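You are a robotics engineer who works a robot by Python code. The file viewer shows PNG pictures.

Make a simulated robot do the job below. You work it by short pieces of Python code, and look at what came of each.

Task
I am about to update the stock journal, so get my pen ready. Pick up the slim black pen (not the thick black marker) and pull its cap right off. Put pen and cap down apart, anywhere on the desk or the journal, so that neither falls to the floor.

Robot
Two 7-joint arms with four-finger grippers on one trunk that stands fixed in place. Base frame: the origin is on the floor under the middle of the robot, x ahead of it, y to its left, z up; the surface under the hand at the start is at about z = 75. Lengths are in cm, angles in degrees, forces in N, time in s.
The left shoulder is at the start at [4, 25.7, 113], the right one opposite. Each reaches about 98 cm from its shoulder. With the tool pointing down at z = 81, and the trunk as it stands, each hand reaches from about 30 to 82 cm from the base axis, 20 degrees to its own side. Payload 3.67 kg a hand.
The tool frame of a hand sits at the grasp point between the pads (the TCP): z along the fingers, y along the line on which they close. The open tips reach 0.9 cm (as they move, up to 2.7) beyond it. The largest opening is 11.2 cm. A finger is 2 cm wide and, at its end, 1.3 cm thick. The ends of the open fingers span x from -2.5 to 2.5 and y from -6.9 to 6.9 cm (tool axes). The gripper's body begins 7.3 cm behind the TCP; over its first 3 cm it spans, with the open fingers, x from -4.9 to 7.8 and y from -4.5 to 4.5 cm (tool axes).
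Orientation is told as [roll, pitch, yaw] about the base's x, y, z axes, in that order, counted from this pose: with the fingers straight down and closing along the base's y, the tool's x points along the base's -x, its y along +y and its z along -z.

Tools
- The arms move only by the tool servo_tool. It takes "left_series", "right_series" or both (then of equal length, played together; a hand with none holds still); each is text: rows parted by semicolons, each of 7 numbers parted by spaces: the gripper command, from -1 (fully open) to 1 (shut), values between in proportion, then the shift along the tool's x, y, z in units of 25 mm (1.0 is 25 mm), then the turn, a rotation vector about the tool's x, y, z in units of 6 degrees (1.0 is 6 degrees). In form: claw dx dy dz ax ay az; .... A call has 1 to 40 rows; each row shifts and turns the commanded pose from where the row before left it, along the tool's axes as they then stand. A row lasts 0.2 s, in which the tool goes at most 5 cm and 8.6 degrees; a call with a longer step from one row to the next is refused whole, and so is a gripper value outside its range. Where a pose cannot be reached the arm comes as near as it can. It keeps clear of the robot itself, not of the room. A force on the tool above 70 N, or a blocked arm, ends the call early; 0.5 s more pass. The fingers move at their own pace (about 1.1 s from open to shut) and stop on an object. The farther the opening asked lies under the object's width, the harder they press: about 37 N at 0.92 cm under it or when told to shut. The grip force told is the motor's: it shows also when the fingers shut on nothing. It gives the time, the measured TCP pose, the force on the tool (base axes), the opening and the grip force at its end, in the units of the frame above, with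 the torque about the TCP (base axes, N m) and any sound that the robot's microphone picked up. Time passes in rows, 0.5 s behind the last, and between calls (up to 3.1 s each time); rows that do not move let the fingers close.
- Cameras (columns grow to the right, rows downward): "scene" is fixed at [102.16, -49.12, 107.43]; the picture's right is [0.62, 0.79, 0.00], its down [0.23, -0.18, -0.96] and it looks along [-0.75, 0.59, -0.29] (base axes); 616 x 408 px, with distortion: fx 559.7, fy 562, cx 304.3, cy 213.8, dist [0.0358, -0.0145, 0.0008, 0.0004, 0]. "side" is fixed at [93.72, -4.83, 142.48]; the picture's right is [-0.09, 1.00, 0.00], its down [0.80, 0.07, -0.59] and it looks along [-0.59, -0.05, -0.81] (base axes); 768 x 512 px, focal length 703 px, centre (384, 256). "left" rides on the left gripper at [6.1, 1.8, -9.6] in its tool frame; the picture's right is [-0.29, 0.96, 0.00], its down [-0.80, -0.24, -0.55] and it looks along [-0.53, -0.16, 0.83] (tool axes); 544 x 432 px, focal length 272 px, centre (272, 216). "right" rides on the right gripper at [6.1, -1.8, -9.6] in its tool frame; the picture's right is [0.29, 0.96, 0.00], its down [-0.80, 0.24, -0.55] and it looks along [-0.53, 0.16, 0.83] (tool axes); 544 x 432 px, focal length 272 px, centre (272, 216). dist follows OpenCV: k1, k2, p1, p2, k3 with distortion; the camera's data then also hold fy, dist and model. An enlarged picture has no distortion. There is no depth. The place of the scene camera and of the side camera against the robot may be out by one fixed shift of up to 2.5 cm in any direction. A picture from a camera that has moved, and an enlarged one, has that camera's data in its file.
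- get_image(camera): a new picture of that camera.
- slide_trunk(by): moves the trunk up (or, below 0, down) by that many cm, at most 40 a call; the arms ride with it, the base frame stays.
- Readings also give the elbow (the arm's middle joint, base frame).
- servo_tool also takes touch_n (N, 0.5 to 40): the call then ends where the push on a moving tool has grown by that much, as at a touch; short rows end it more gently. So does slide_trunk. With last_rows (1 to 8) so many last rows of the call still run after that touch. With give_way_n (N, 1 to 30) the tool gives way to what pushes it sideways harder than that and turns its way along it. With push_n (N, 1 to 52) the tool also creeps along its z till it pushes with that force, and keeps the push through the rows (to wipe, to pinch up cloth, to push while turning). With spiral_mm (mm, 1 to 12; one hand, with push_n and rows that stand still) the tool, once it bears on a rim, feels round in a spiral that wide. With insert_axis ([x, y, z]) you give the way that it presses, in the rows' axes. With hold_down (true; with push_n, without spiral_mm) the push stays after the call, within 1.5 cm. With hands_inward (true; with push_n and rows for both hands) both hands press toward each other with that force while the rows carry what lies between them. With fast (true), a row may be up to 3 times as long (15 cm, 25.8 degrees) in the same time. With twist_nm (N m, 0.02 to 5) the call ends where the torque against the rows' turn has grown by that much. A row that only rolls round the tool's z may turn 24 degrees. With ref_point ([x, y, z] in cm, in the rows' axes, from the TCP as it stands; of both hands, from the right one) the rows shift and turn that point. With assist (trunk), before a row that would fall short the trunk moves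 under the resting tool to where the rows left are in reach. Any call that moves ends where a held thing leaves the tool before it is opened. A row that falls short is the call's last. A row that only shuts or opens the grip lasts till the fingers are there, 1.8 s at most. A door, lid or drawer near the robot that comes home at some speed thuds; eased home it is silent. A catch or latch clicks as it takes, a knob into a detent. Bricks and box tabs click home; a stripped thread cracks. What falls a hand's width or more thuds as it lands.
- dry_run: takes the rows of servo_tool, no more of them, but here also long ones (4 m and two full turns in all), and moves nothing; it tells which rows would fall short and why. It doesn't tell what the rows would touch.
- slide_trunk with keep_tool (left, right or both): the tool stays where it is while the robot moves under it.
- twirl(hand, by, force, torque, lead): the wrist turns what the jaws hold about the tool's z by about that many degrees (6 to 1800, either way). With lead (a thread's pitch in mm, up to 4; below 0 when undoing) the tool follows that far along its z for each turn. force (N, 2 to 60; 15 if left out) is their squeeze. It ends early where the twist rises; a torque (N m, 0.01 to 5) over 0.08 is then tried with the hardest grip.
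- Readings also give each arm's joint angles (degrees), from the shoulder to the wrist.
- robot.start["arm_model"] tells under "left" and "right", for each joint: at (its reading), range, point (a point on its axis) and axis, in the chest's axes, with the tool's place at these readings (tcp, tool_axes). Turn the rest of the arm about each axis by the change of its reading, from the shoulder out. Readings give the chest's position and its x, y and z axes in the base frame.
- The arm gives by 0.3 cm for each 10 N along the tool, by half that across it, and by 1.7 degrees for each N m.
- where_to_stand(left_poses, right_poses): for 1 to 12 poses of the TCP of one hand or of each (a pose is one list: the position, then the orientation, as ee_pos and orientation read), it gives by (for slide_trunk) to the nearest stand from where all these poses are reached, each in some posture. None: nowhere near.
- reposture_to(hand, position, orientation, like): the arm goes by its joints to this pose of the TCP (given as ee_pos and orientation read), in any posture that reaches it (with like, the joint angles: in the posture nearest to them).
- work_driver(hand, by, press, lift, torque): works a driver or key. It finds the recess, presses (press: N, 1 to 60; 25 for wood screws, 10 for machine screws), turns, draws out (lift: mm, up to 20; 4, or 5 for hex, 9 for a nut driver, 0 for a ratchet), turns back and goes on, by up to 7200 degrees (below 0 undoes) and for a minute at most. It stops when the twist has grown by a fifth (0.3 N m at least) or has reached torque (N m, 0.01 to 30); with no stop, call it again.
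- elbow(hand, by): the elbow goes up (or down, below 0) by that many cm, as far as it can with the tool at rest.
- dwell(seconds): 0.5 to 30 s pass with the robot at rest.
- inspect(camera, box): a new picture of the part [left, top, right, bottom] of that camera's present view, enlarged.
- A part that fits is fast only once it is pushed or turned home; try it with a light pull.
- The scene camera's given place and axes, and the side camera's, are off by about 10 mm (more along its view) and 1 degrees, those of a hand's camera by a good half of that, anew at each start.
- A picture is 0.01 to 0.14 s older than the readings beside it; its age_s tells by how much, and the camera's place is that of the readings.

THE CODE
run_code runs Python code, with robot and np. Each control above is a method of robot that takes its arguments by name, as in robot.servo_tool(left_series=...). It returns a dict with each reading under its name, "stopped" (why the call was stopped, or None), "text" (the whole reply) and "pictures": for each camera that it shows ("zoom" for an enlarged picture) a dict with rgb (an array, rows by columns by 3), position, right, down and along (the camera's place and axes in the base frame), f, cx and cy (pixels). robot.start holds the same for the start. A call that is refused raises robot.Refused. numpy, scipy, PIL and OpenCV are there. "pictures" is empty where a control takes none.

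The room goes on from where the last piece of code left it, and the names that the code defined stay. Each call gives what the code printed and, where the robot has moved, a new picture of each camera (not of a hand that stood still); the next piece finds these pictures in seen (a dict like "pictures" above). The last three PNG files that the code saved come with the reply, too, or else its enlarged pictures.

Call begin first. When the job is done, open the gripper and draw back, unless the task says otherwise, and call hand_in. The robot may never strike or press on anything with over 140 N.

Request:
begin()

```text
The code runs in /workdir/runs/start0.
time_s: 0.0
left_ee_pos: [57.25, 12.56, 96.65]
left_orientation: [0.1, 0.2, 0.0]
left_ft_force: [0.3, -0.8, 0.0]
left_wrist_torque: [0.0, 0.02, -0.01]
left_gripper_width: 11.2
left_finger_force: 0.1
left_joint angles: [68.5, 31.0, -54.6, 97.3, 72.9, -114.9, 56.7]
left_elbow: [34.21, 41.61, 103.32]
right_ee_pos: [55.7, -30.59, 95.07]
right_orientation: [-0.1, 0.0, 0.0]
right_ft_force: [-0.7, 0.3, 0.5]
right_wrist_torque: [-0.01, 0.01, 0.01]
right_gripper_width: 11.22
right_finger_force: 0.0
right_joint angles: [62.9, 55.0, -50.0, 103.6, -101.6, 109.7, -138.8]
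right_elbow: [25.01, -53.02, 104.59]
trunk travel left (down, up): [-25.0, 26.4]
chest position: [0.59, -0.05, 112.85]
chest axes: [[1.0, -0.0002, -0.0049], [0.0002, 1.0, 0.0008], [0.0049, -0.0008, 1.0]]
at 0 s; pictures: scene, right, left, side
```

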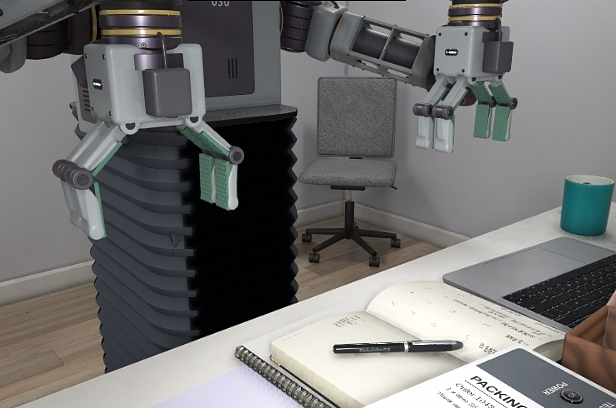

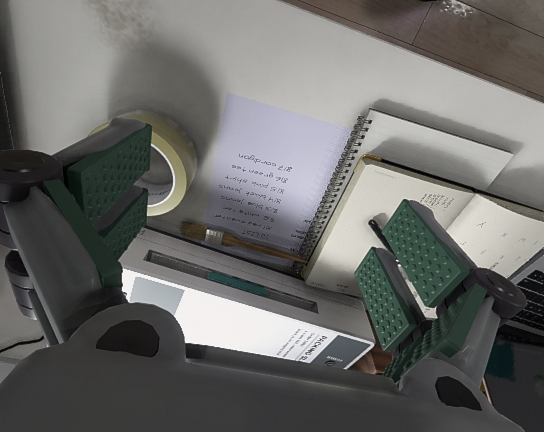

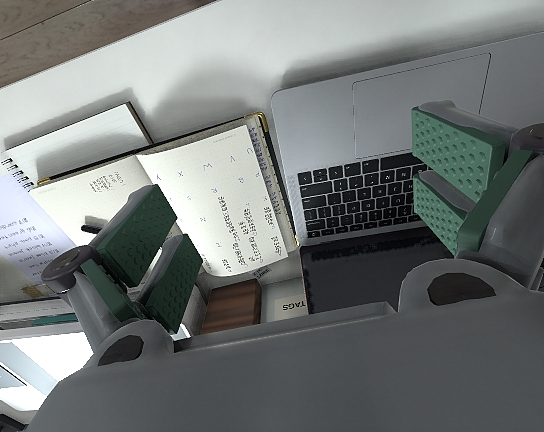

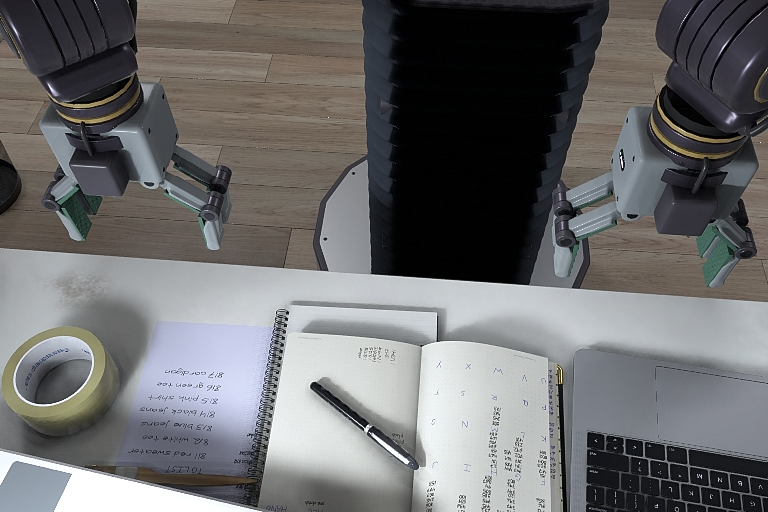

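```python
import json
print(robot.start.keys())
print(robot.start['arm_model'])
for k,v in robot.start['pictures'].items():
    print(k,{a:b for a,b in v.items() if a!='rgb'})
r=robot.inspect(camera='side',box=[290,360,440,490])
print(r['text'])
z1=r['pictures']['zoom']
r=robot.inspect(camera='scene',box=[320,310,480,390])
z2=r['pictures']['zoom']
print({a:b for a,b in z2.items() if a!='rgb'}, z2['rgb'].shape)
```

```text
dict_keys(['stopped', 'text', 'time_s', 'left_ee_pos', 'left_orientation', 'left_ft_force', 'left_wrist_torque', 'left_gripper_width', 'left_finger_force', 'left_joint angles', 'left_elbow', 'right_ee_pos', 'right_orientation', 'right_ft_force', 'right_wrist_torque', 'right_gripper_width', 'right_finger_force', 'right_joint angles', 'right_elbow', 'trunk travel left (down, up)', 'chest position', 'chest axes', 'pictures', 'arm_model'])
{'left': {'at': [68.48, 30.98, -54.57, 97.28, 72.92, -114.87, 56.72], 'range': [[-66.0, 170.0], [-23.0, 147.0], [-147.0, 147.0], [2.0, 144.0], [-164.0, 164.0], [-115.0, 115.0], [-172.0, 172.0]], 'point': [[3.45, 18.2, 0.09], [3.45, 25.74, 0.09], [11.87, 31.17, -3.19], [33.48, 41.57, -9.58], [42.61, 33.24, -4.99], [56.06, 12.65, 6.57], [56.1, 12.65, 1.07]], 'axis': [[0.0, -1.0, 0.0008], [0.3623, 0.0007, 0.9321], [-0.7991, -0.5145, 0.311], [-0.0171, -0.4977, -0.8672], [-0.4948, 0.7579, -0.4252], [-0.8355, -0.5494, -0.0069], [-0.0086, 0.0006, 1.0]], 'slides': [False, False, False, False, False, False, False], 'tcp': [56.25, 12.64, -15.58], 'tool_axes': [[-1.0, -0.0008, -0.0086], [-0.0008, 1.0, -0.0006], [0.0086, -0.0006, -1.0]]}, 'right': {'at': [62.88, 55.0, -50.05, 103.63, -101.62, 109.65, -138.79], 'range': [[-66.0, 170.0], [-23.0, 147.0], [-147.0, 147.0], [2.0, 144.0], [-164.0, 164.0], [-115.0, 115.0], [-172.0, 172.0]],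 'point': [[3.45, -18.02, 0.12], [3.45, -25.56, 0.13], [8.84, -34.2, -2.59], [24.18, -52.94, -8.02], [35.46, -47.24, -4.24], [54.63, -30.38, 5.05], [54.68, -30.39, -0.45]], 'axis': [[0.0, -1.0, 0.0008], [-0.4515, -0.0007, -0.8923], [0.5118, -0.8193, -0.2583], [-0.1232, -0.3676, 0.9218], [0.7056, 0.6207, 0.3419], [-0.6587, 0.7524, -0.0065], [0.0088, -0.001, -1.0]], 'slides': [False, False, False, False, False, False, False], 'tcp': [54.83, -30.4, -17.1], 'tool_axes': [[-1.0, 0.0001, -0.0088], [0.0001, 1.0, -0.001], [0.0088, -0.001, -1.0]]}}
scene {'position': array([102.16, -49.12, 107.43]), 'right': array([0.6193, 0.7851, 0.    ]), 'down': array([ 0.2283, -0.18  , -0.9568]), 'along': array([-0.7512,  0.5926, -0.2907]), 'f': 559.7, 'cx': 304.3, 'cy': 213.8, 'fy': 562.0, 'dist': array([ 0.0358, -0.0145,  0.0008,  0.0004,  0.    ]), 'model': 'radial', 'age_s': 0.026}
right {'position': array([ 49.5 , -32.39, 104.77]), 'right': array([-2.885e-01,  9.575e-01, -6.000e-04]), 'down': array([0.7972, 0.2405, 0.5538]), 'along': array([ 0.5304,  0.1593, -0.8327]), 'f': 272.1, 'cx': 272.0, 'cy': 216.0, 'age_s': 0.021}
left {'position': array([ 51.31,  14.36, 106.42]), 'right': array([ 2.871e-01,  9.579e-01, -3.000e-04]), 'down': array([ 0.7985, -0.2392,  0.5524]), 'along': array([ 0.529 , -0.1588, -0.8336]), 'f': 272.1, 'cx': 272.0, 'cy': 216.0, 'age_s': 0.035}
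side {'position': array([ 93.72,  -4.83, 142.48]), 'right': array([-0.0924,  0.9957,  0.    ]), 'down': array([ 0.8036,  0.0746, -0.5904]), 'along': array([-0.5879, -0.0546, -0.8071]), 'f': 703.4, 'cx': 384.0, 'cy': 256.0, 'age_s': 0.05}
3.94 times; it has an f, cx and cy of its own
{'position': array([102.16, -49.12, 107.43]), 'right': array([0.6193, 0.7851, 0.    ]), 'down': array([ 0.2283, -0.18  , -0.9568]), 'along': array([-0.7512,  0.5926, -0.2907]), 'f': 2165.3, 'cx': -60.6, 'cy': -317.1, 'age_s': 0.026} (411, 616, 3)
at 0 s; pictures: 002_zoom.png, 003_zoom.png
```

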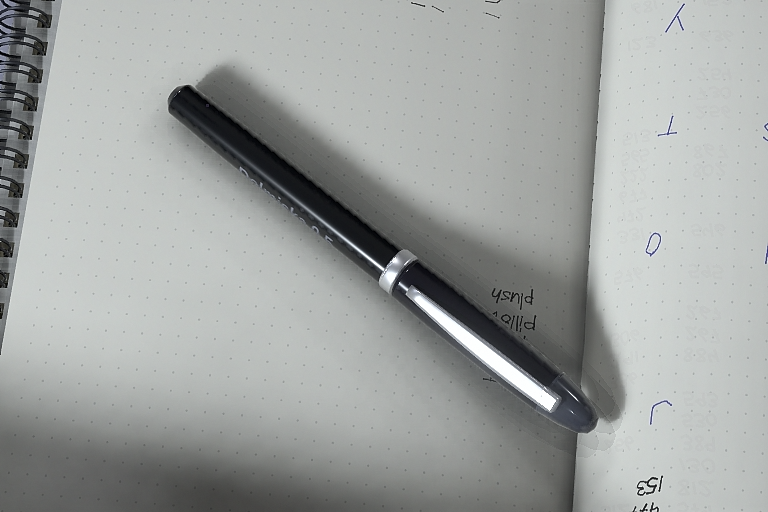

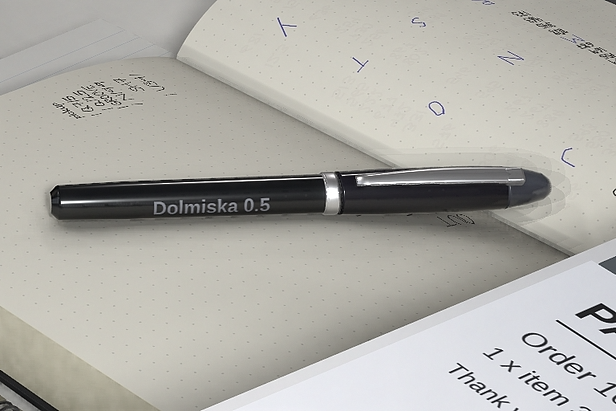

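```python
import cv2
from PIL import Image
from scipy.spatial.transform import Rotation as Rot
np.set_printoptions(precision=2,suppress=True)
def ray(p,u,v):
    if 'dist' in p and p.get('dist') is not None:
        K=np.array([[p['f'],0,p['cx']],[0,p.get('fy',p['f']),p['cy']],[0,0,1]])
        x,y=cv2.undistortPoints(np.array([[[u,v]]],float),K,np.array(p['dist']))[0,0]
    else:
        x=(u-p['cx'])/p['f'];y=(v-p['cy'])/p['f']
    d=np.array(p['along'])+x*np.array(p['right'])+y*np.array(p['down'])
    return np.array(p['position'],float),d/np.linalg.norm(d)
def tri(*rs):
    A=np.zeros((3,3));b=np.zeros(3)
    for o,d in rs:
        M=np.eye(3)-np.outer(d,d);A+=M;b+=M@o
    X=np.linalg.solve(A,b)
    return X,[round(float(np.linalg.norm(np.cross(X-o,d))),2) for o,d in rs]
def atz(p,u,v,z):
    o,d=ray(p,u,v);return o+d*(z-o[2])/d[2]
def proj(p,X):
    q=np.array(X,float)-p['position'];z=q@p['along']
    return np.array([p['cx']+p['f']*(q@p['right'])/z,p['cy']+p['f']*(q@p['down'])/z])
for n,a,b in [('tail',(176,97),(52,202)),('band',(398,271),(332,193)),('captip',(592,424),(550,185))]:
    print(n,tri(ray(z1,*a),ray(z2,*b)))
S=robot.start['pictures']
for c in ['right','left']:
    r=robot.inspect(camera=c,box=[340,190,480,340] if c=='right' else [60,180,200,320])
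    globals()['z'+c]=r['pictures']['zoom']
r=robot.inspect(camera='scene',box=[416,200,616,408])
```

```text
tail (array([ 63.23, -14.85,  77.24]), [0.28, 0.28])
band (array([67.5 , -8.64, 77.28]), [0.39, 0.39])
captip (array([70.88, -3.64, 77.26]), [0.39, 0.39])
at 0 s; pictures: 004_zoom.png, 005_zoom.png, 006_zoom.png
```

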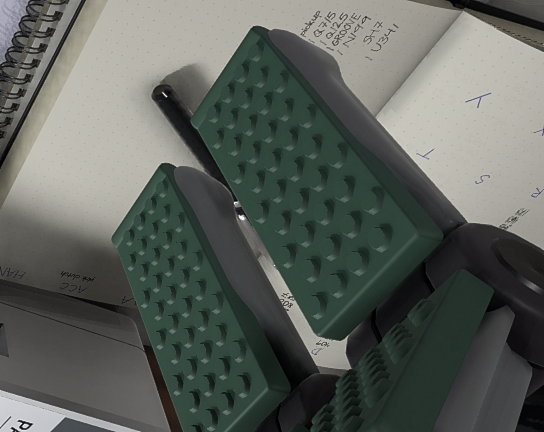

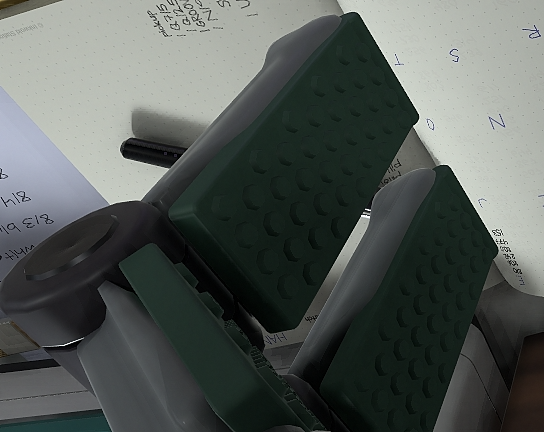

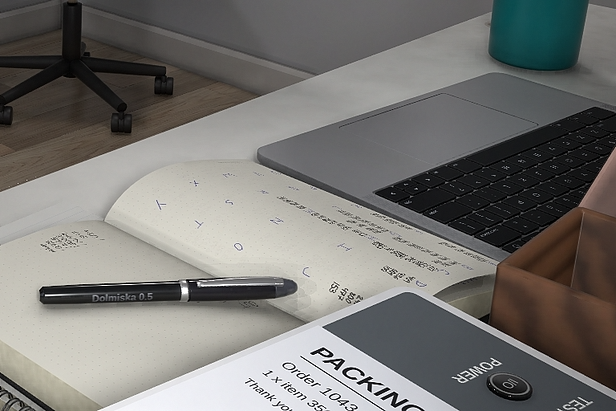

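```python
R0=np.diag([-1.,1,-1])
def Rof(rpy): return Rot.from_euler('xyz',rpy,degrees=True).as_matrix()@R0
def rpyof(R): return Rot.from_matrix(R@R0).as_euler('xyz',degrees=True)
last=dict(robot.start)
grip={'left':-1.0,'right':-1.0}
def upd(r):
    for k,v in r.items():
        if k not in('pictures',): last[k]=v
    return r
def pose(h): return np.array(last[h+'_ee_pos'],float),Rof(last[h+'_orientation'])
def rows_to(h,p1,R1,g=None,step=2.0,astep=6.0,n=None,frm=None):
    p0,Ra=pose(h) if frm is None else frm
    p1=np.array(p1,float)
    if g is None:g=grip[h]
    rv=Rot.from_matrix(Ra.T@R1).as_rotvec()
    if n is None:
        n=max(1,int(np.ceil(max(np.linalg.norm(p1-p0)/step,np.degrees(np.linalg.norm(rv))/astep))))
    out=[];R=Ra
    for i in range(n):
        d=R.T@((p1-p0)/n)/2.5
        out.append([g,*d,*(np.degrees(rv)/n/6)])
        R=R@Rot.from_rotvec(rv/n).as_matrix()
    return out
def ser(rows): return '; '.join(' '.join('%.4f'%x for x in r) for r in rows)
def show(r,hs=('left','right')):
    print('t',r.get('time_s'),'stopped',r.get('stopped'))
    for h in hs:
        if h+'_ee_pos' in r:
            print(' ',h,r[h+'_ee_pos'],r[h+'_orientation'],'F',r[h+'_ft_force'],'T',r[h+'_wrist_torque'],'w',r[h+'_gripper_width'],'gf',r[h+'_finger_force'],'J',r[h+'_joint angles'],'el',r[h+'_elbow'])
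    for k in r:
        if 'sound' in k or 'heard' in k: print(k,r[k])
def move(h,p,R=None,g=None,step=2.0,astep=6.0,still=1,**kw):
    if R is None:R=pose(h)[1]
    R=np.array(R,float)
    if R.shape==(3,):R=Rof(R)
    if g is not None:grip[h]=g
    rows=rows_to(h,p,R,step=step,astep=astep)+[[grip[h],0,0,0,0,0,0]]*still
    r=upd(robot.servo_tool(**{h+'_series':ser(rows)},**kw));show(r,(h,));return r
def dry(h,p,R,frm=None):
    R=np.array(R,float)
    if R.shape==(3,):R=Rof(R)
    r=robot.dry_run(**{h+'_series':ser(rows_to(h,p,R,step=3,astep=8))});print(r['text']);return r
print('box corner',tri(ray(S['scene'],518,348),ray(S['right'],375,343)))
print('tail', tri(ray(zright,162,95),ray(zleft,126,149)), tri(ray(zright,162,95),ray(zleft,126,149),ray(z1,176,97),ray(z2,52,202)))
for uv in [(0,452),(258,508)]:
    print([atz(S['side'],*uv,z) for z in (80,85,88)])
dry('right',[63,-15,88],[0,0,56])
def Rroll(base_rpy,ang): return Rot.from_euler('y',ang,degrees=True).as_matrix()@Rof(base_rpy)
for a,b in [(-45,45),(45,-45),(0,-70),(0,70)]:
    print(a,b,robot.where_to_stand(right_poses=[[55,-5,95,*rpyof(Rroll([0,0,90],a))]],left_poses=[[55,3,95,*rpyof(Rroll([0,0,-90],b))]])['text'])
```

```text
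box corner (array([79.89, -8.18, 82.62]), [0.16, 0.16])
tail (array([ 64.24, -15.31,  77.72]), [0.03, 0.03]) (array([ 63.93, -15.15,  77.86]), [0.32, 0.26, 0.69, 0.31])
[array([ 73.56, -41.96,  80.  ]), array([ 75.17, -38.99,  85.  ]), array([ 76.14, -37.2 ,  88.  ])]
[array([ 76.33, -17.48,  80.  ]), array([ 77.73, -16.47,  85.  ]), array([ 78.56, -15.86,  88.  ])]
right hand would fall short: row 7, 8 (row 7: joint 7 at its end (1 is at the shoulder); short by 2.3 cm and 7.0 degrees; another posture of the arm reaches the last pose; with assist the robot looks for a place from which the rows are in reach)
-45 45 by: 0.0
45 -45 by: 0.0
0 -70 by: 0.0
0 70 by: None
at 0 s; pictures: scene, side
```

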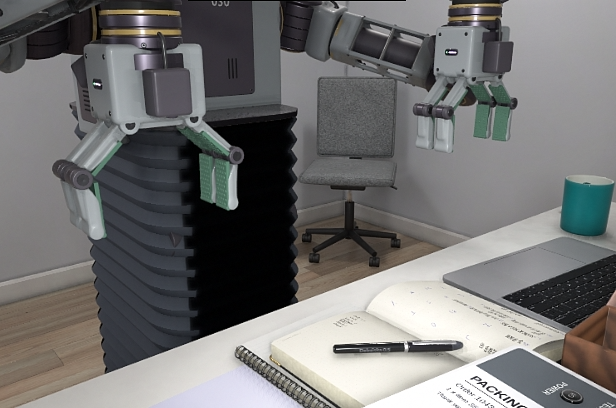

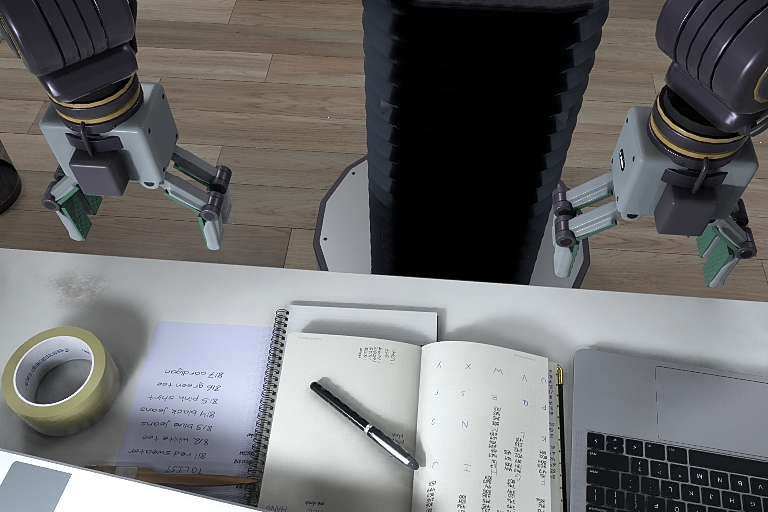

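```python
from scipy.optimize import least_squares
AM=robot.start['arm_model']
def fk(h,q,chest=None,full=False):
    m=AM[h];T=np.eye(4);pts=[]
    for i in range(7):
        a=np.array(m['axis'][i]);a=a/np.linalg.norm(a);p=np.array(m['point'][i])
        pts.append(T[:3,:3]@p+T[:3,3])
        R=Rot.from_rotvec(a*np.radians(q[i]-m['at'][i])).as_matrix()
        Ti=np.eye(4);Ti[:3,:3]=R;Ti[:3,3]=p-R@p;T=T@Ti
    C=np.array(last['chest axes']).T;c=np.array(last['chest position'] if chest is None else chest)
    p=C@(T[:3,:3]@np.array(m['tcp'])+T[:3,3])+c
    R=C@T[:3,:3]@np.array(m['tool_axes']).T
    if full:return p,R,[C@x+c for x in pts]
    return p,R
def ik(h,p,R,q0,chest=None,w=0.01):
    rg=np.array(AM[h]['range']);q0=np.clip(np.array(q0,float),rg[:,0]+1,rg[:,1]-1)
    mid=rg.mean(1);hw=(rg[:,1]-rg[:,0])/2
    def f(q):
        pp,RR=fk(h,q,chest)
        return np.r_[pp-p,np.degrees(Rot.from_matrix(RR.T@R).as_rotvec())*0.5,w*0.1*(q-q0),0.3*((q-mid)/hw)**6]
    s=least_squares(f,q0,bounds=(rg[:,0],rg[:,1]))
    return s.x,np.linalg.norm(s.fun[:6])
print(fk('right',last['right_joint angles']),fk('left',last['left_joint angles']))
qr=[62.9,55,-50,103.6,78.4,-109.7,41.2]
print(fk('right',qr))
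for p,R in [([65.8,-12.4,90],Rof([0,0,56])),([65.8,-12.4,78.5],Rof([0,0,56]))]+[([55,-5,92],Rroll([0,0,90],a)) for a in (0,-20,-45,20,45)]:
    for q0 in (qr,last['right_joint angles']):
        q,e=ik('right',np.array(p),R,q0);print('R',p,rpyof(R),q,round(e,2),fk('right',q,full=True)[2][3])
for a in (0,-20,-45,-70,-90,20,45):
    R=Rroll([0,0,-90],a)
    q,e=ik('left',np.array([55,3,92]),R,last['left_joint angles']);print('L',a,R[:,2],q,round(e,2),fk('left',q,full=True)[2][3])
```

```text
(array([ 55.34, -30.47,  95.5 ]), array([[-1.,  0.,  0.],
       [ 0.,  1., -0.],
       [-0., -0., -1.]])) (array([56.76, 12.61, 97.01]), array([[-1., -0.,  0.],
       [-0.,  1.,  0.],
       [-0.,  0., -1.]]))
(array([ 55.33, -30.46,  95.5 ]), array([[-1.,  0.,  0.],
       [ 0.,  1.,  0.],
       [-0.,  0., -1.]]))
R [65.8, -12.4, 90] [ 0.  0. 56.] [ 92.    28.6  -94.08  76.15  92.45 -87.39  -8.58] 0.0 [ 36.42 -39.62 113.83]
R [65.8, -12.4, 90] [ 0.  0. 56.] [  96.16   30.97  -99.72   86.86  -89.99   82.67 -172.  ] 5.85 [ 35.68 -40.98 115.8 ]
R [65.8, -12.4, 78.5] [ 0.  0. 56.] [ 77.13  27.05 -87.48  72.78  80.02 -83.44  -9.95] 0.0 [ 36.01 -38.73 105.78]
R [65.8, -12.4, 78.5] [ 0.  0. 56.] [  95.08   27.04 -114.32   84.02  -90.01   67.41 -172.  ] 5.46 [ 36.66 -38.98 114.51]
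R [55, -5, 92] [ 0.  0. 90.] [ 96.01  29.71 -95.48  96.37  94.92 -86.96 -23.72] 0.0 [ 36.   -40.25 115.99]
R [55, -5, 92] [ 0.  0. 90.] [ 111.99   26.84 -113.36  112.25  -90.     71.35 -172.  ] 11.25 [ 34.83 -38.85 123.99]
R [55, -5, 92] [-20.   0.  90.] [ 92.13  34.76 -92.38 110.95  71.7  -83.69 -12.48] 0.0 [ 34.73 -43.01 113.95]
R [55, -5, 92] [-20.   0.  90.] [ 136.56   13.61 -139.08  116.95  -90.07   42.58 -172.  ] 4.14 [ 29.64 -31.84 136.42]
R [55, -5, 92] [-45.  -0.  90.] [ 87.25  37.65 -95.35 123.91  39.07 -84.34   0.86] 0.0 [ 33.77 -44.55 111.21]
R [55, -5, 92] [-45.  -0.  90.] [ 123.26   24.78 -128.5   123.92 -126.66   62.74 -157.88] 0.0 [ 32.7  -38.07 129.33]
R [55, -5, 92] [20.  0. 90.] [  98.94   22.07 -102.72   79.16  116.38  -93.97  -35.  ] 0.0 [ 37.49 -35.92 117.48]
R [55, -5, 92] [20.  0. 90.] [  70.97   22.39  -64.55   97.6   -88.95  115.   -172.  ] 14.78 [ 36.26 -36.31 103.29]
R [55, -5, 92] [45.  0. 90.] [  97.44    8.96 -114.39   53.76  139.65 -110.5   -47.44] 0.01 [ 39.09 -28.2  116.17]
R [55, -5, 92] [45.  0. 90.] [  68.45   21.84  -62.97   85.19  -68.54  115.   -172.  ] 15.91 [ 35.91 -36.03 101.92]
L 0 [ 0.  0. -1.] [ 96.13  26.74 -95.61  94.6   95.23 -86.74 -22.54] 0.0 [ 36.73  38.63 116.13]
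L -20 [ 0.34  0.   -0.94] [ 93.28  31.48 -93.55 109.15  72.39 -83.28 -10.83] 0.0 [ 35.67  41.29 114.56]
L -45 [ 0.71  0.   -0.71] [ 90.61  33.7  -98.37 121.97  40.85 -83.94   3.94] 0.0 [ 35.07  42.53 112.8 ]
L -70 [ 0.94  0.   -0.34] [ 73.89  34.29 -96.86 126.1    0.01 -91.63   5.67] 0.0 [ 33.58  42.84 104.01]
L -90 [ 1.  0. -0.] [ 48.1   34.04 -84.58 122.08 -38.87 -85.59  -2.19] 0.0 [27.27 42.69 92.52]
L 20 [-0.34  0.   -0.94] [  98.52   19.33 -102.23   77.27  116.58  -93.92  -34.04] 0.0 [ 37.98  34.33 117.33]
L 45 [-0.71  0.   -0.71] [  96.59    6.22 -113.48   51.16  139.75 -110.86  -46.58] 0.01 [ 39.22  26.55 115.71]
at 0 s; pictures: none, as the robot has not moved
```

```python
r=move('right',[52,-36,97],[0,-25,-35],step=2,astep=6,g=-1)
```

```text
t 2.6 stopped None
  right [52.0, -35.9, 97.09] [0.1, -24.9, -35.0] F [-0.1, -0.4, -0.3] T [-0.01, 0.0, 0.0] w 11.22 gf 0.2 J [59.4, 71.8, -50.2, 125.6, -117.0, 100.3, -100.1] el [16.63, -58.34, 107.92]
at 3 s; pictures: scene, right, side
```

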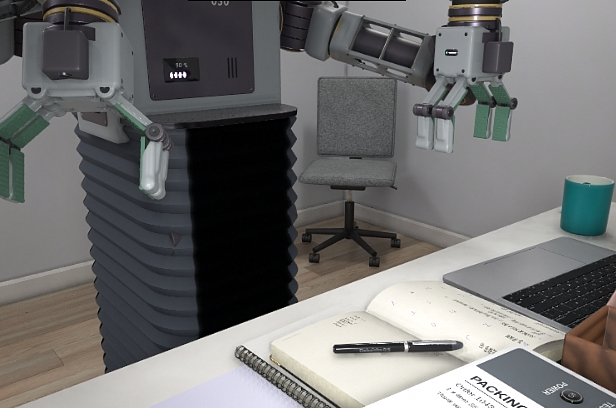

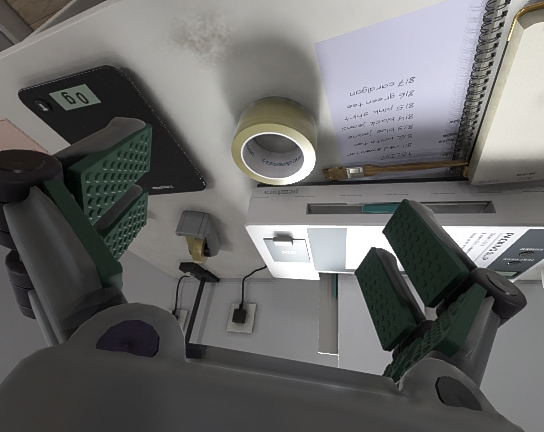

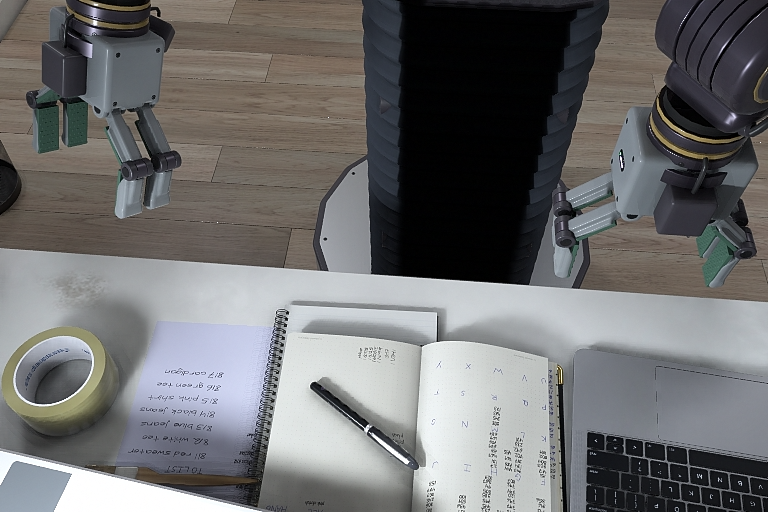

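```python
q,e=ik('right',np.array([52,-28,96]),Rof([0,0,56]),qr);print(q,e)
try:
    r=upd(robot.reposture_to(hand='right',position=[52,-28,96],orientation=[0,0,56],like=[float(x) for x in q]));print(r['text'])
except robot.Refused as ex: print('refused',ex)
```

```text
[101.94  62.37 -97.03 110.27  96.42 -91.47  -8.35] 0.000746660993687299
time_s: 11.7
left_ee_pos: [57.25, 12.59, 96.65]
left_orientation: [0.1, 0.2, 0.0]
left_ft_force: [-0.4, 0.2, 0.1]
left_wrist_torque: [-0.03, 0.02, -0.01]
left_gripper_width: 11.2
left_finger_force: 0.1
left_joint angles: [68.4, 31.0, -54.7, 97.2, 72.8, -114.8, 56.6]
left_elbow: [34.13, 41.53, 103.37]
right_ee_pos: [52.01, -28.05, 95.96]
right_orientation: [-0.1, 0.0, 55.9]
right_ft_force: [0.3, 0.2, -0.5]
right_wrist_torque: [0.02, 0.02, 0.01]
right_gripper_width: 11.22
right_finger_force: 0.0
right_joint angles: [98.2, 63.1, -91.9, 111.4, 95.1, -93.5, -7.5]
right_elbow: [22.49, -55.79, 115.83]
trunk travel left (down, up): [-25.0, 26.4]
chest position: [0.51, -0.12, 113.15]
chest axes: [[1.0, 0.0, -0.0047], [0.0, 1.0, 0.0008], [0.0047, -0.0008, 1.0]]
at 12 s; pictures: scene, right, side
```

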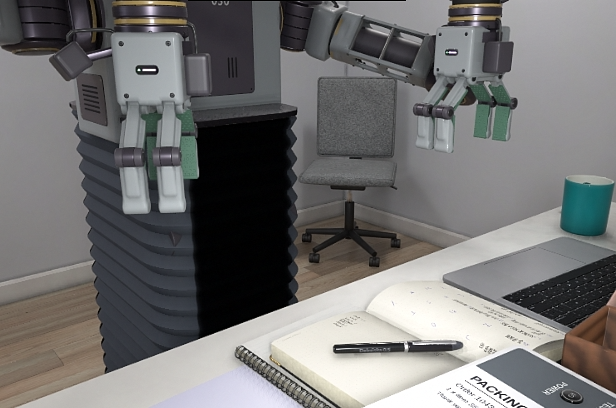

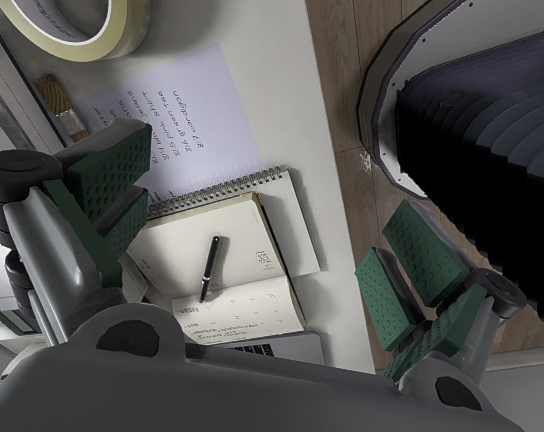

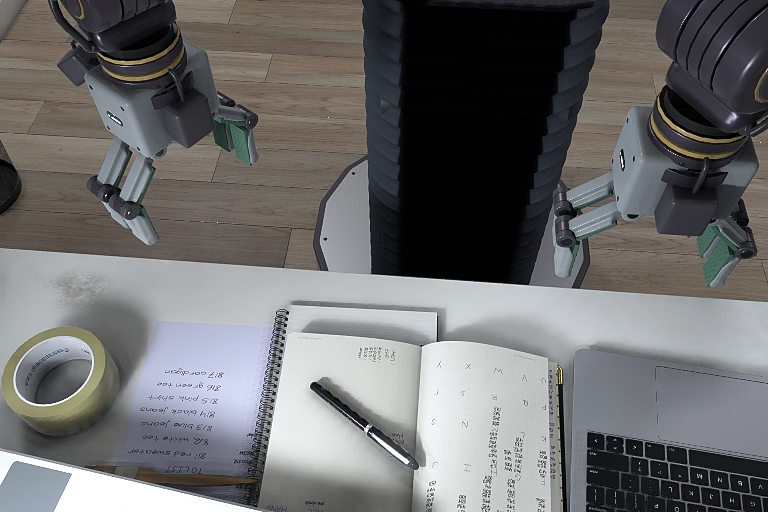

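```python
def cp(p): return {k:(np.array(v) if isinstance(v,(list,np.ndarray)) else v) for k,v in p.items()}
def zoom_at(cam,X,half=60,ref=None,name=None):
    p=robot.get_image(camera=cam)['pictures'][cam]
    u,v=proj(p,X);H,W=p['rgb'].shape[:2]
    hw=half*W/H
    u=min(max(u,hw),W-hw);v=min(max(v,half),H-half)
    z=robot.inspect(camera=cam,box=[int(u-hw),int(v-half),int(u+hw),int(v+half)])['pictures']['zoom']
    return z
za=zoom_at('right',[68,-9,77.5],45)
r=move('right',[63,-16.5,88],[0,0,56],step=2,still=2)
zb=zoom_at('right',[68,-9,77.5],80)
r=move('right',[66.1,-12.5,85],[0,0,56],step=1.5,still=2)
zc=zoom_at('right',[67.5,-10,77.5],110)
```

```text
t 15.1 stopped None
  right [63.04, -16.5, 88.12] [0.0, 0.1, 55.7] F [-0.9, 0.7, -0.1] T [0.03, -0.01, 0.0] w 11.22 gf 0.0 J [90.9, 37.5, -94.4, 86.7, 90.6, -86.0, -6.6] el [34.01, -44.61, 113.12]
t 16.4 stopped None
  right [66.1, -12.32, 84.82] [0.0, 0.1, 56.4] F [0.5, 0.2, 0.4] T [0.0, 0.0, -0.03] w 11.22 gf 0.2 J [88.0, 28.4, -95.2, 76.1, 89.5, -83.5, -8.5] el [36.81, -39.43, 112.02]
at 16 s; pictures: scene, right, side, 018_zoom.png, 021_zoom.png, 024_zoom.png
```

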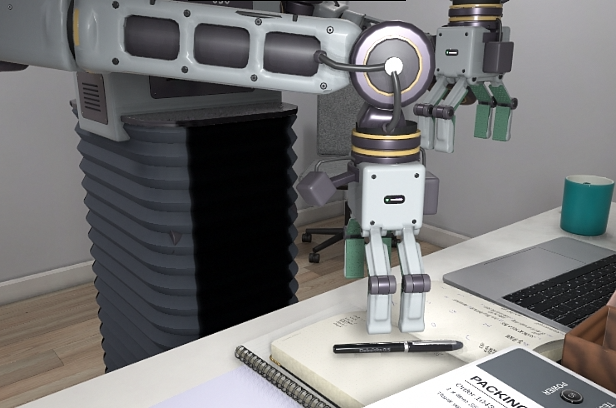

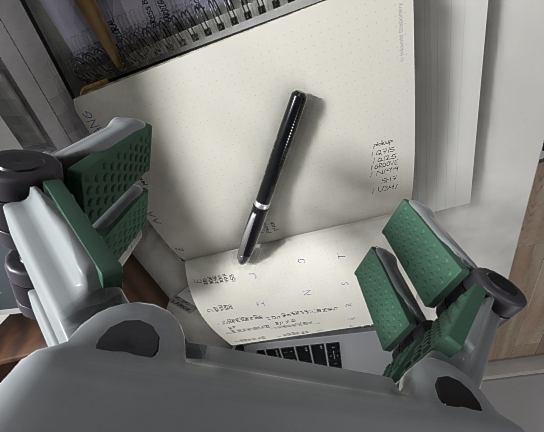

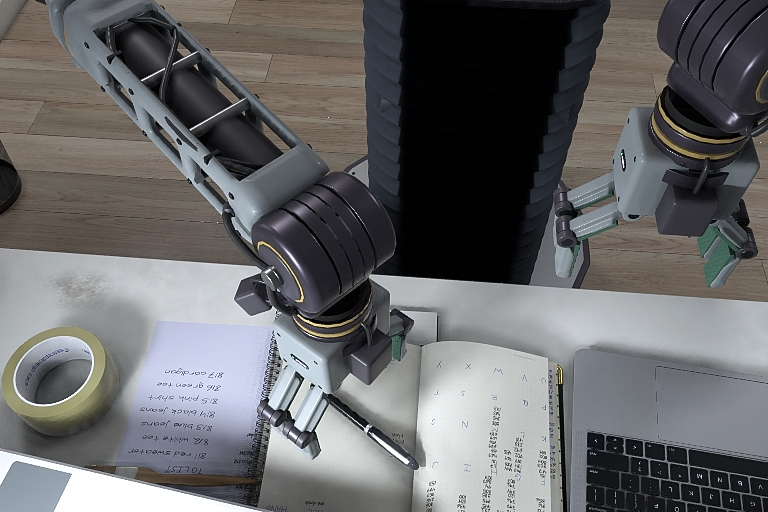

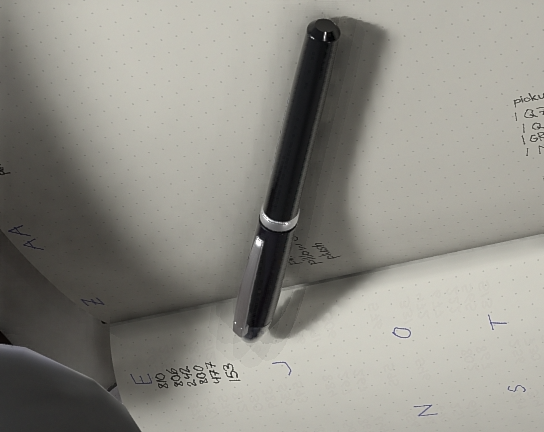

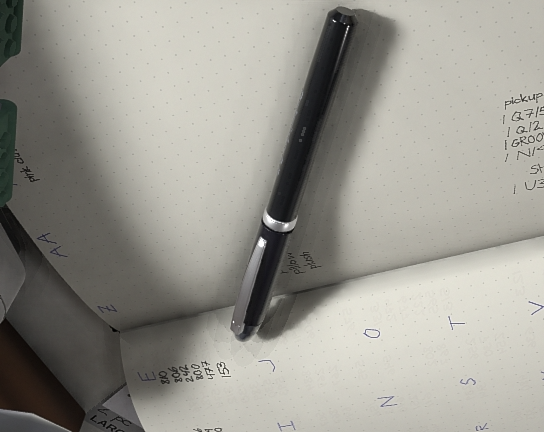

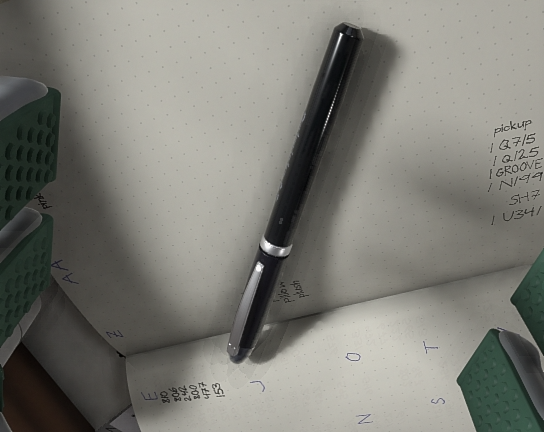

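```python
print('tail',tri(ray(za,323,27),ray(zb,343,13),ray(zc,349,26)))
print('tail',tri(ray(za,323,27),ray(zb,343,13),ray(zc,349,26),ray(zright,162,92),ray(zleft,124,149)))
print('band',tri(ray(za,279,214),ray(zb,279,220),ray(zc,275,246)))
print('tip',tri(ray(za,250,335),ray(zb,243,338),ray(zc,236,361)))
print('O',tri(ray(za,402,333),ray(zb,372,334),ray(zc,353,356)))
print('T',tri(ray(za,497,322),ray(zb,457,323),ray(zc,431,347)))
print('Z',tri(ray(za,92,301),ray(zb,107,309),ray(zc,114,334)))
print('gutter end',tri(ray(za,107,323),ray(zb,119,332),ray(zc,127,355)))
print('pickup',tri(ray(za,514,102),ray(zb,505,104),ray(zc,494,131)))
r=move('right',pose('right')[0],None,g=0.35,still=6)
zd=zoom_at('right',[66.1,-12.4,80],130)
```

```text
tail (array([ 63.43, -15.42,  77.82]), [0.05, 0.04, 0.04])
tail (array([ 63.7 , -15.38,  77.83]), [0.23, 0.25, 0.31, 0.3, 0.5])
band (array([67.92, -8.74, 77.28]), [0.1, 0.05, 0.07])
tip (array([71.52, -3.38, 76.87]), [0.16, 0.06, 0.1])
O (array([66.37, -2.59, 77.4 ]), [0.11, 0.06, 0.06])
T (array([63.09, -2.44, 77.68]), [0.14, 0.04, 0.1])
Z (array([76.87, -5.39, 75.58]), [0.03, 0.03, 0.02])
gutter end (array([77.22, -3.8 , 75.23]), [0.12, 0.07, 0.11])
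pickup (array([ 59.59, -10.84,  77.26]), [0.1, 0.03, 0.07])
t 18.6 stopped None
  right [66.05, -12.32, 84.81] [0.1, 0.0, 56.5] F [-0.5, -0.2, -0.8] T [0.01, -0.01, -0.03] w 3.7 gf 0.0 J [88.0, 28.6, -95.1, 76.3, 89.5, -83.4, -8.5] el [36.15, -39.54, 112.1]
at 19 s; pictures: scene, right, side, 028_zoom.png
```

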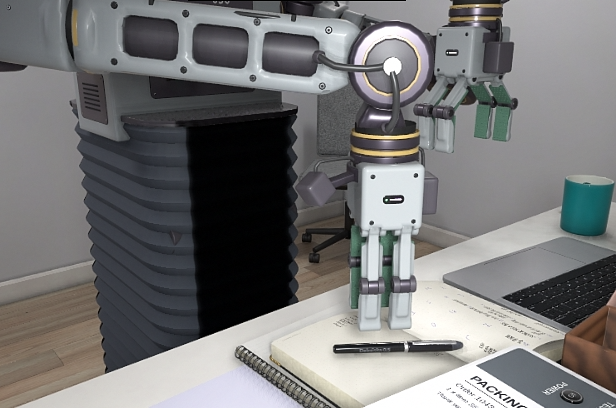

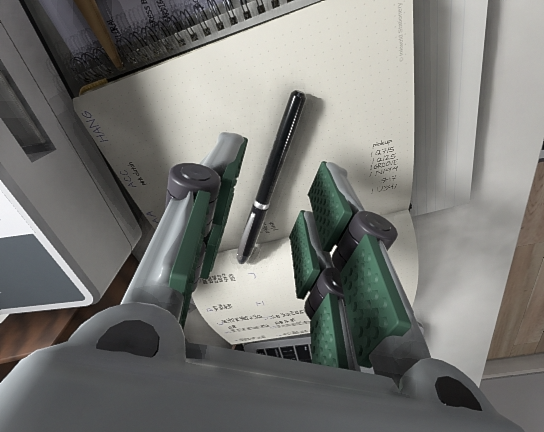

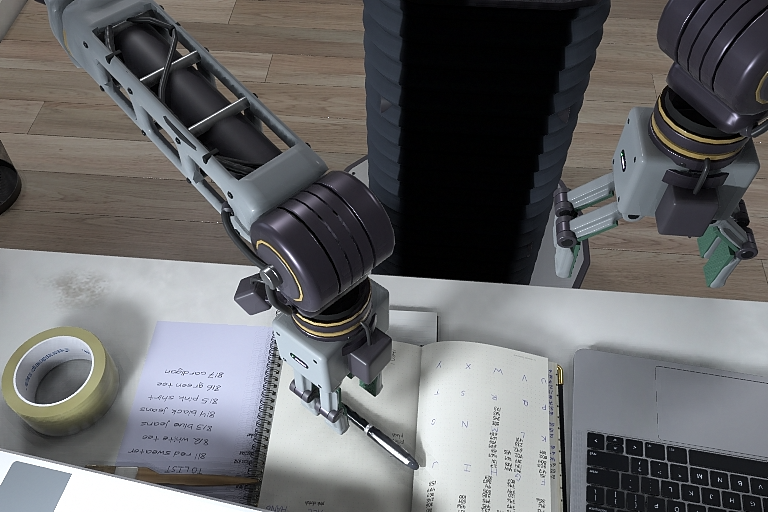

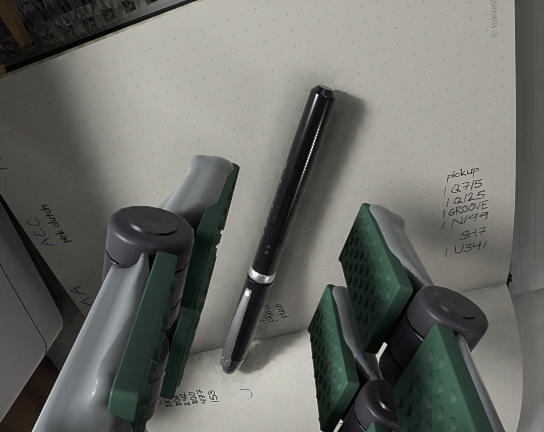

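```python
def totool(h,X):
    p,R=pose(h);return R.T@(np.array(X)-p)
def ray_tool(h,pic,u,v):
    o,d=ray(pic,u,v);p,R=pose(h);return R.T@(o-p),R.T@d
def at_axis(od,ax,val):
    o,d=od;return o+d*(val-o[ax])/d[ax]
for uv,x in [((238,164),2.5),((365,204),2.5),((328,285),-0.5),((339,258),0.5),((308,327),-2.5)]:
    od=ray_tool('right',zd,*uv);print(uv,at_axis(od,0,x),at_axis(od,2,2.6))
for X in ([63.5,-15.4,77.8],[67.92,-8.74,77.28],[71.5,-3.4,76.9]): print(totool('right',X))
for c in ('side','scene'):
    z=zoom_at(c,[66.1,-12.4,80.5],60)
    globals()['zz'+c]=z
```

```text
(238, 164) [ 2.5  -1.68  1.74] [ 2.22 -1.68  2.6 ]
(365, 204) [2.5  1.77 1.51] [2.13 2.11 2.6 ]
(328, 285) [-0.5   1.88  2.1 ] [-0.79  2.04  2.6 ]
(339, 258) [0.5  1.87 2.09] [0.25 2.02 2.6 ]
(308, 327) [-2.5   1.93  2.47] [-2.6   1.96  2.6 ]
[3.98 0.41 7.01]
[-4.02  0.4   7.53]
[-10.45   0.36   7.91]
at 19 s; pictures: 031_zoom.png, 033_zoom.png
```

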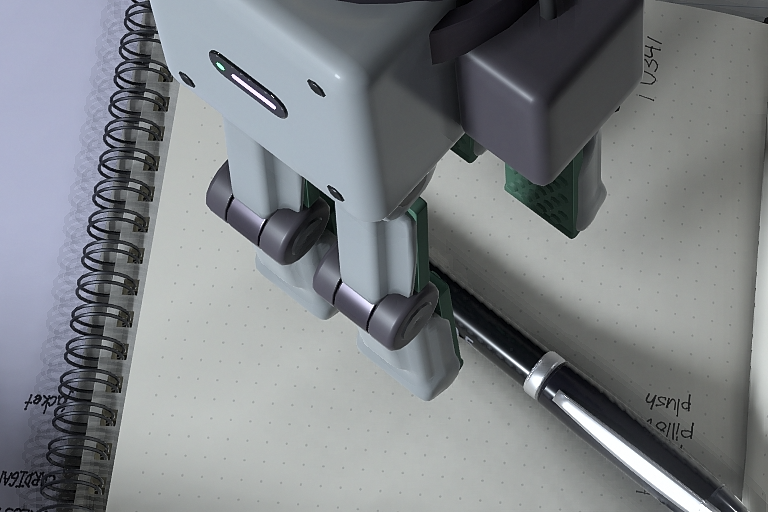

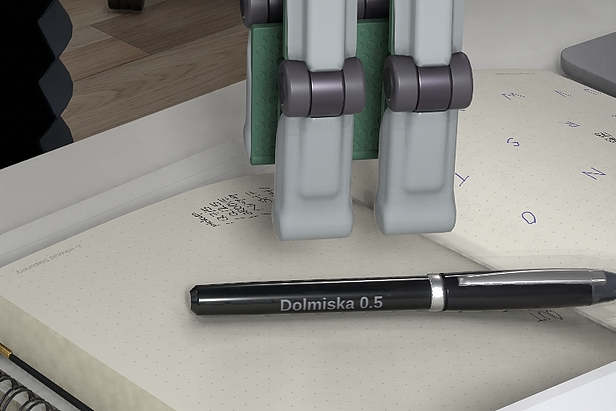

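```python
p,R=pose('right')
tgt=p+R@np.array([0.8,0.27,0]);tgt[2]=81.3
r=move('right',tgt,[0,0,56.3],g=0.55,step=0.7,still=3)
ze=zoom_at('right',tgt+[0,0,-3.5],110)
zf=zoom_at('scene',tgt+[1,1,-3],50)
```

```text
t 20.5 stopped None
  right [65.32, -12.76, 81.43] [0.1, 0.1, 56.5] F [0.2, -0.4, 0.1] T [0.03, -0.04, 0.02] w 2.48 gf 0.1 J [85.1, 29.3, -95.8, 77.0, 87.5, -80.8, -8.2] el [36.04, -39.81, 110.41]
at 21 s; pictures: scene, right, side, 036_zoom.png, 038_zoom.png
```

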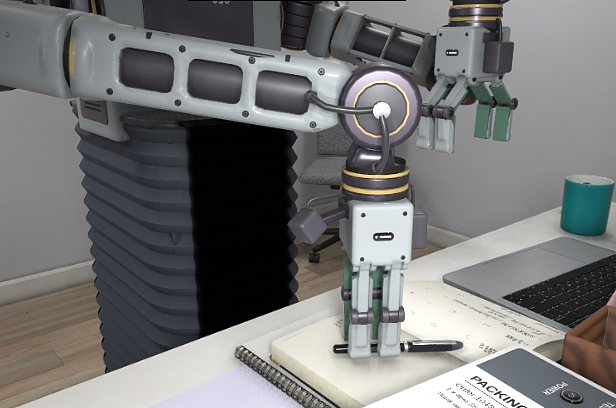

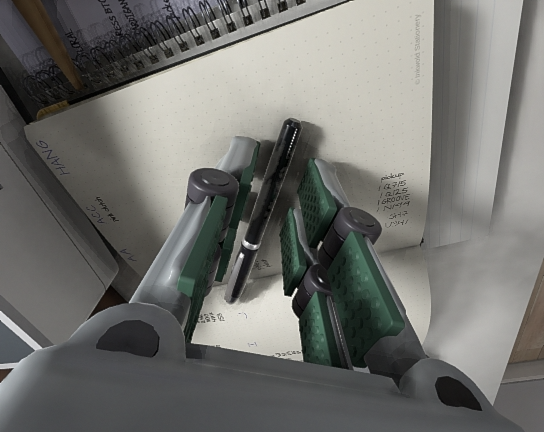

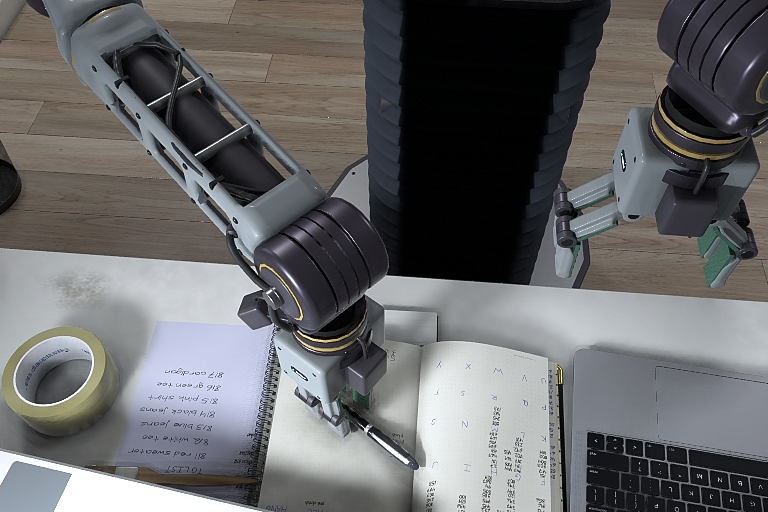

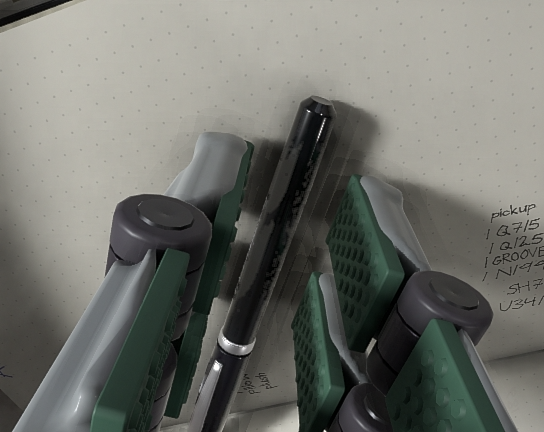

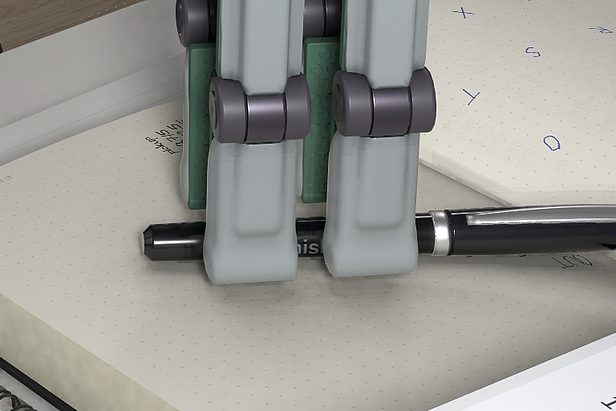

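```python
rows=[[0.55,0,0,0.04,0,0,0]]*20
r=upd(robot.servo_tool(right_series=ser(rows),touch_n=2.5));print(r['text'])
ze=zoom_at('right',tgt+[0,0,-3.5],110)
zf=zoom_at('scene',tgt+[1,1,-3],50)
```

```text
time_s: 22.8
left_ee_pos: [57.21, 12.56, 96.64]
left_orientation: [0.1, 0.2, 0.0]
left_ft_force: [0.0, -0.1, -0.3]
left_wrist_torque: [-0.01, -0.01, 0.0]
left_gripper_width: 11.2
left_finger_force: 0.1
left_joint angles: [68.1, 31.1, -54.7, 97.5, 72.7, -114.6, 56.7]
left_elbow: [33.87, 41.45, 103.35]
right_ee_pos: [65.37, -12.88, 80.89]
right_orientation: [0.1, 0.1, 56.5]
right_ft_force: [0.9, 0.0, -1.0]
right_wrist_torque: [0.03, -0.05, 0.01]
right_gripper_width: 2.48
right_finger_force: 0.0
right_joint angles: [84.6, 29.4, -95.8, 77.1, 87.2, -80.5, -8.2]
right_elbow: [36.03, -39.84, 109.77]
right joints allow a turn about the tool's z of: [180.0, -160.0]
trunk travel left (down, up): [-25.4, 25.9]
chest position: [0.64, -0.04, 113.32]
chest axes: [[1.0, 0.0, -0.0055], [0.0, 1.0, 0.0], [0.0055, 0.0, 1.0]]
stopped in row 9 (right hand): the force on the tool changed by as much as was asked; the commanded pose now lies on the row's line, as far along as the tool got
at 23 s; pictures: scene, right, side, 042_zoom.png, 044_zoom.png
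```

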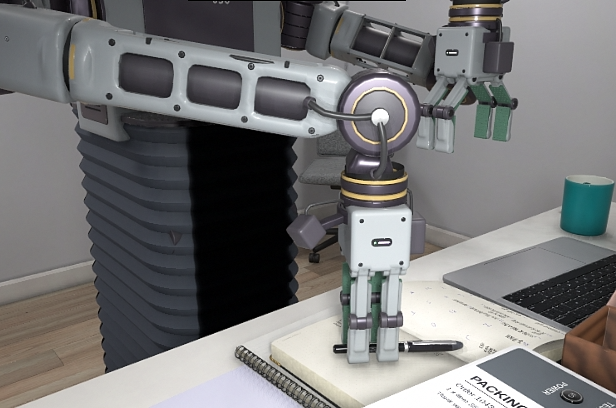

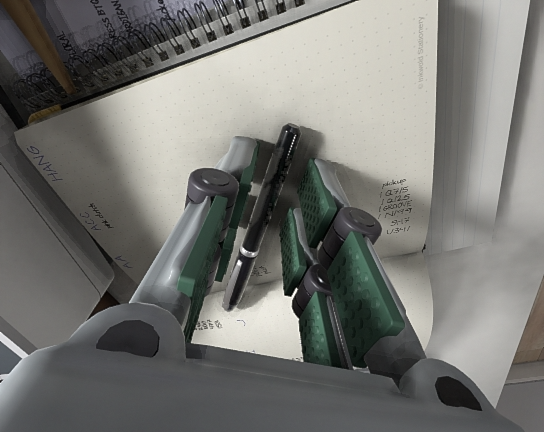

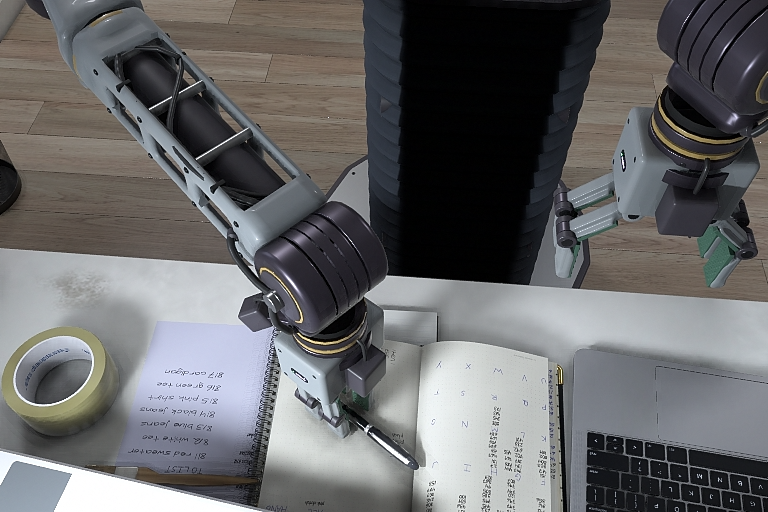

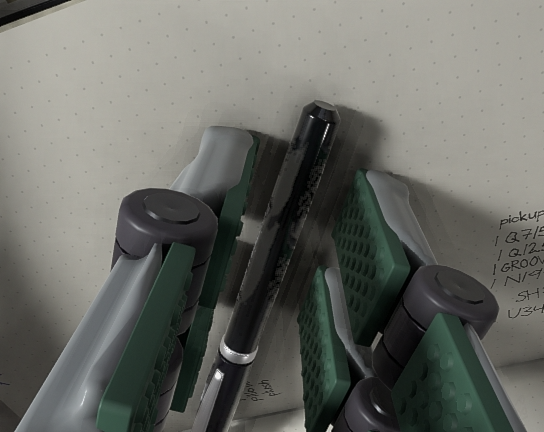

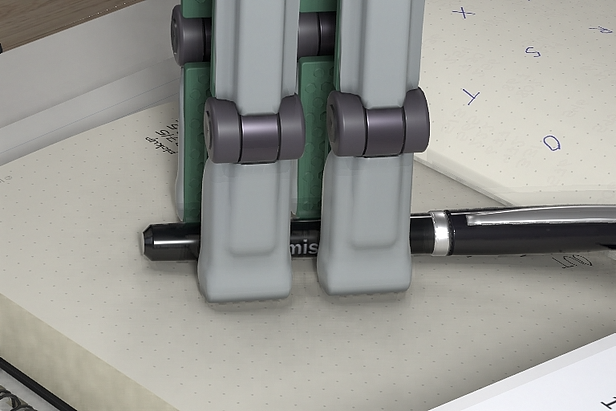

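```python
rows=[[0.55,0,0,0.02,0,0,0]]*14
r=upd(robot.servo_tool(right_series=ser(rows),touch_n=4));show(r,('right',))
r=upd(robot.dwell(seconds=0.6));show(r,('right',))
zf=zoom_at('scene',tgt+[1,1,-3],50)
```

```text
t 24.6 stopped stopped in row 6 (right hand): the force on the tool changed by as much as was asked; the commanded pose now lies on the row's line, as far along as the tool got
  right [65.41, -12.84, 80.86] [0.1, 0.1, 56.5] F [-0.5, -0.3, 1.6] T [-0.01, -0.02, 0.03] w 2.48 gf 0.1 J [84.5, 29.3, -95.8, 76.9, 87.1, -80.5, -8.2] el [36.18, -39.99, 109.96]
t 25.2 stopped None
  right [65.32, -12.78, 80.75] [0.1, 0.0, 56.5] F [-0.6, 1.7, 1.1] T [0.05, -0.01, 0.01] w 2.48 gf 0.1 J [84.5, 29.3, -95.7, 76.8, 87.1, -80.5, -8.4] el [36.18, -39.99, 109.96]
at 25 s; pictures: scene, side, 049_zoom.png
```

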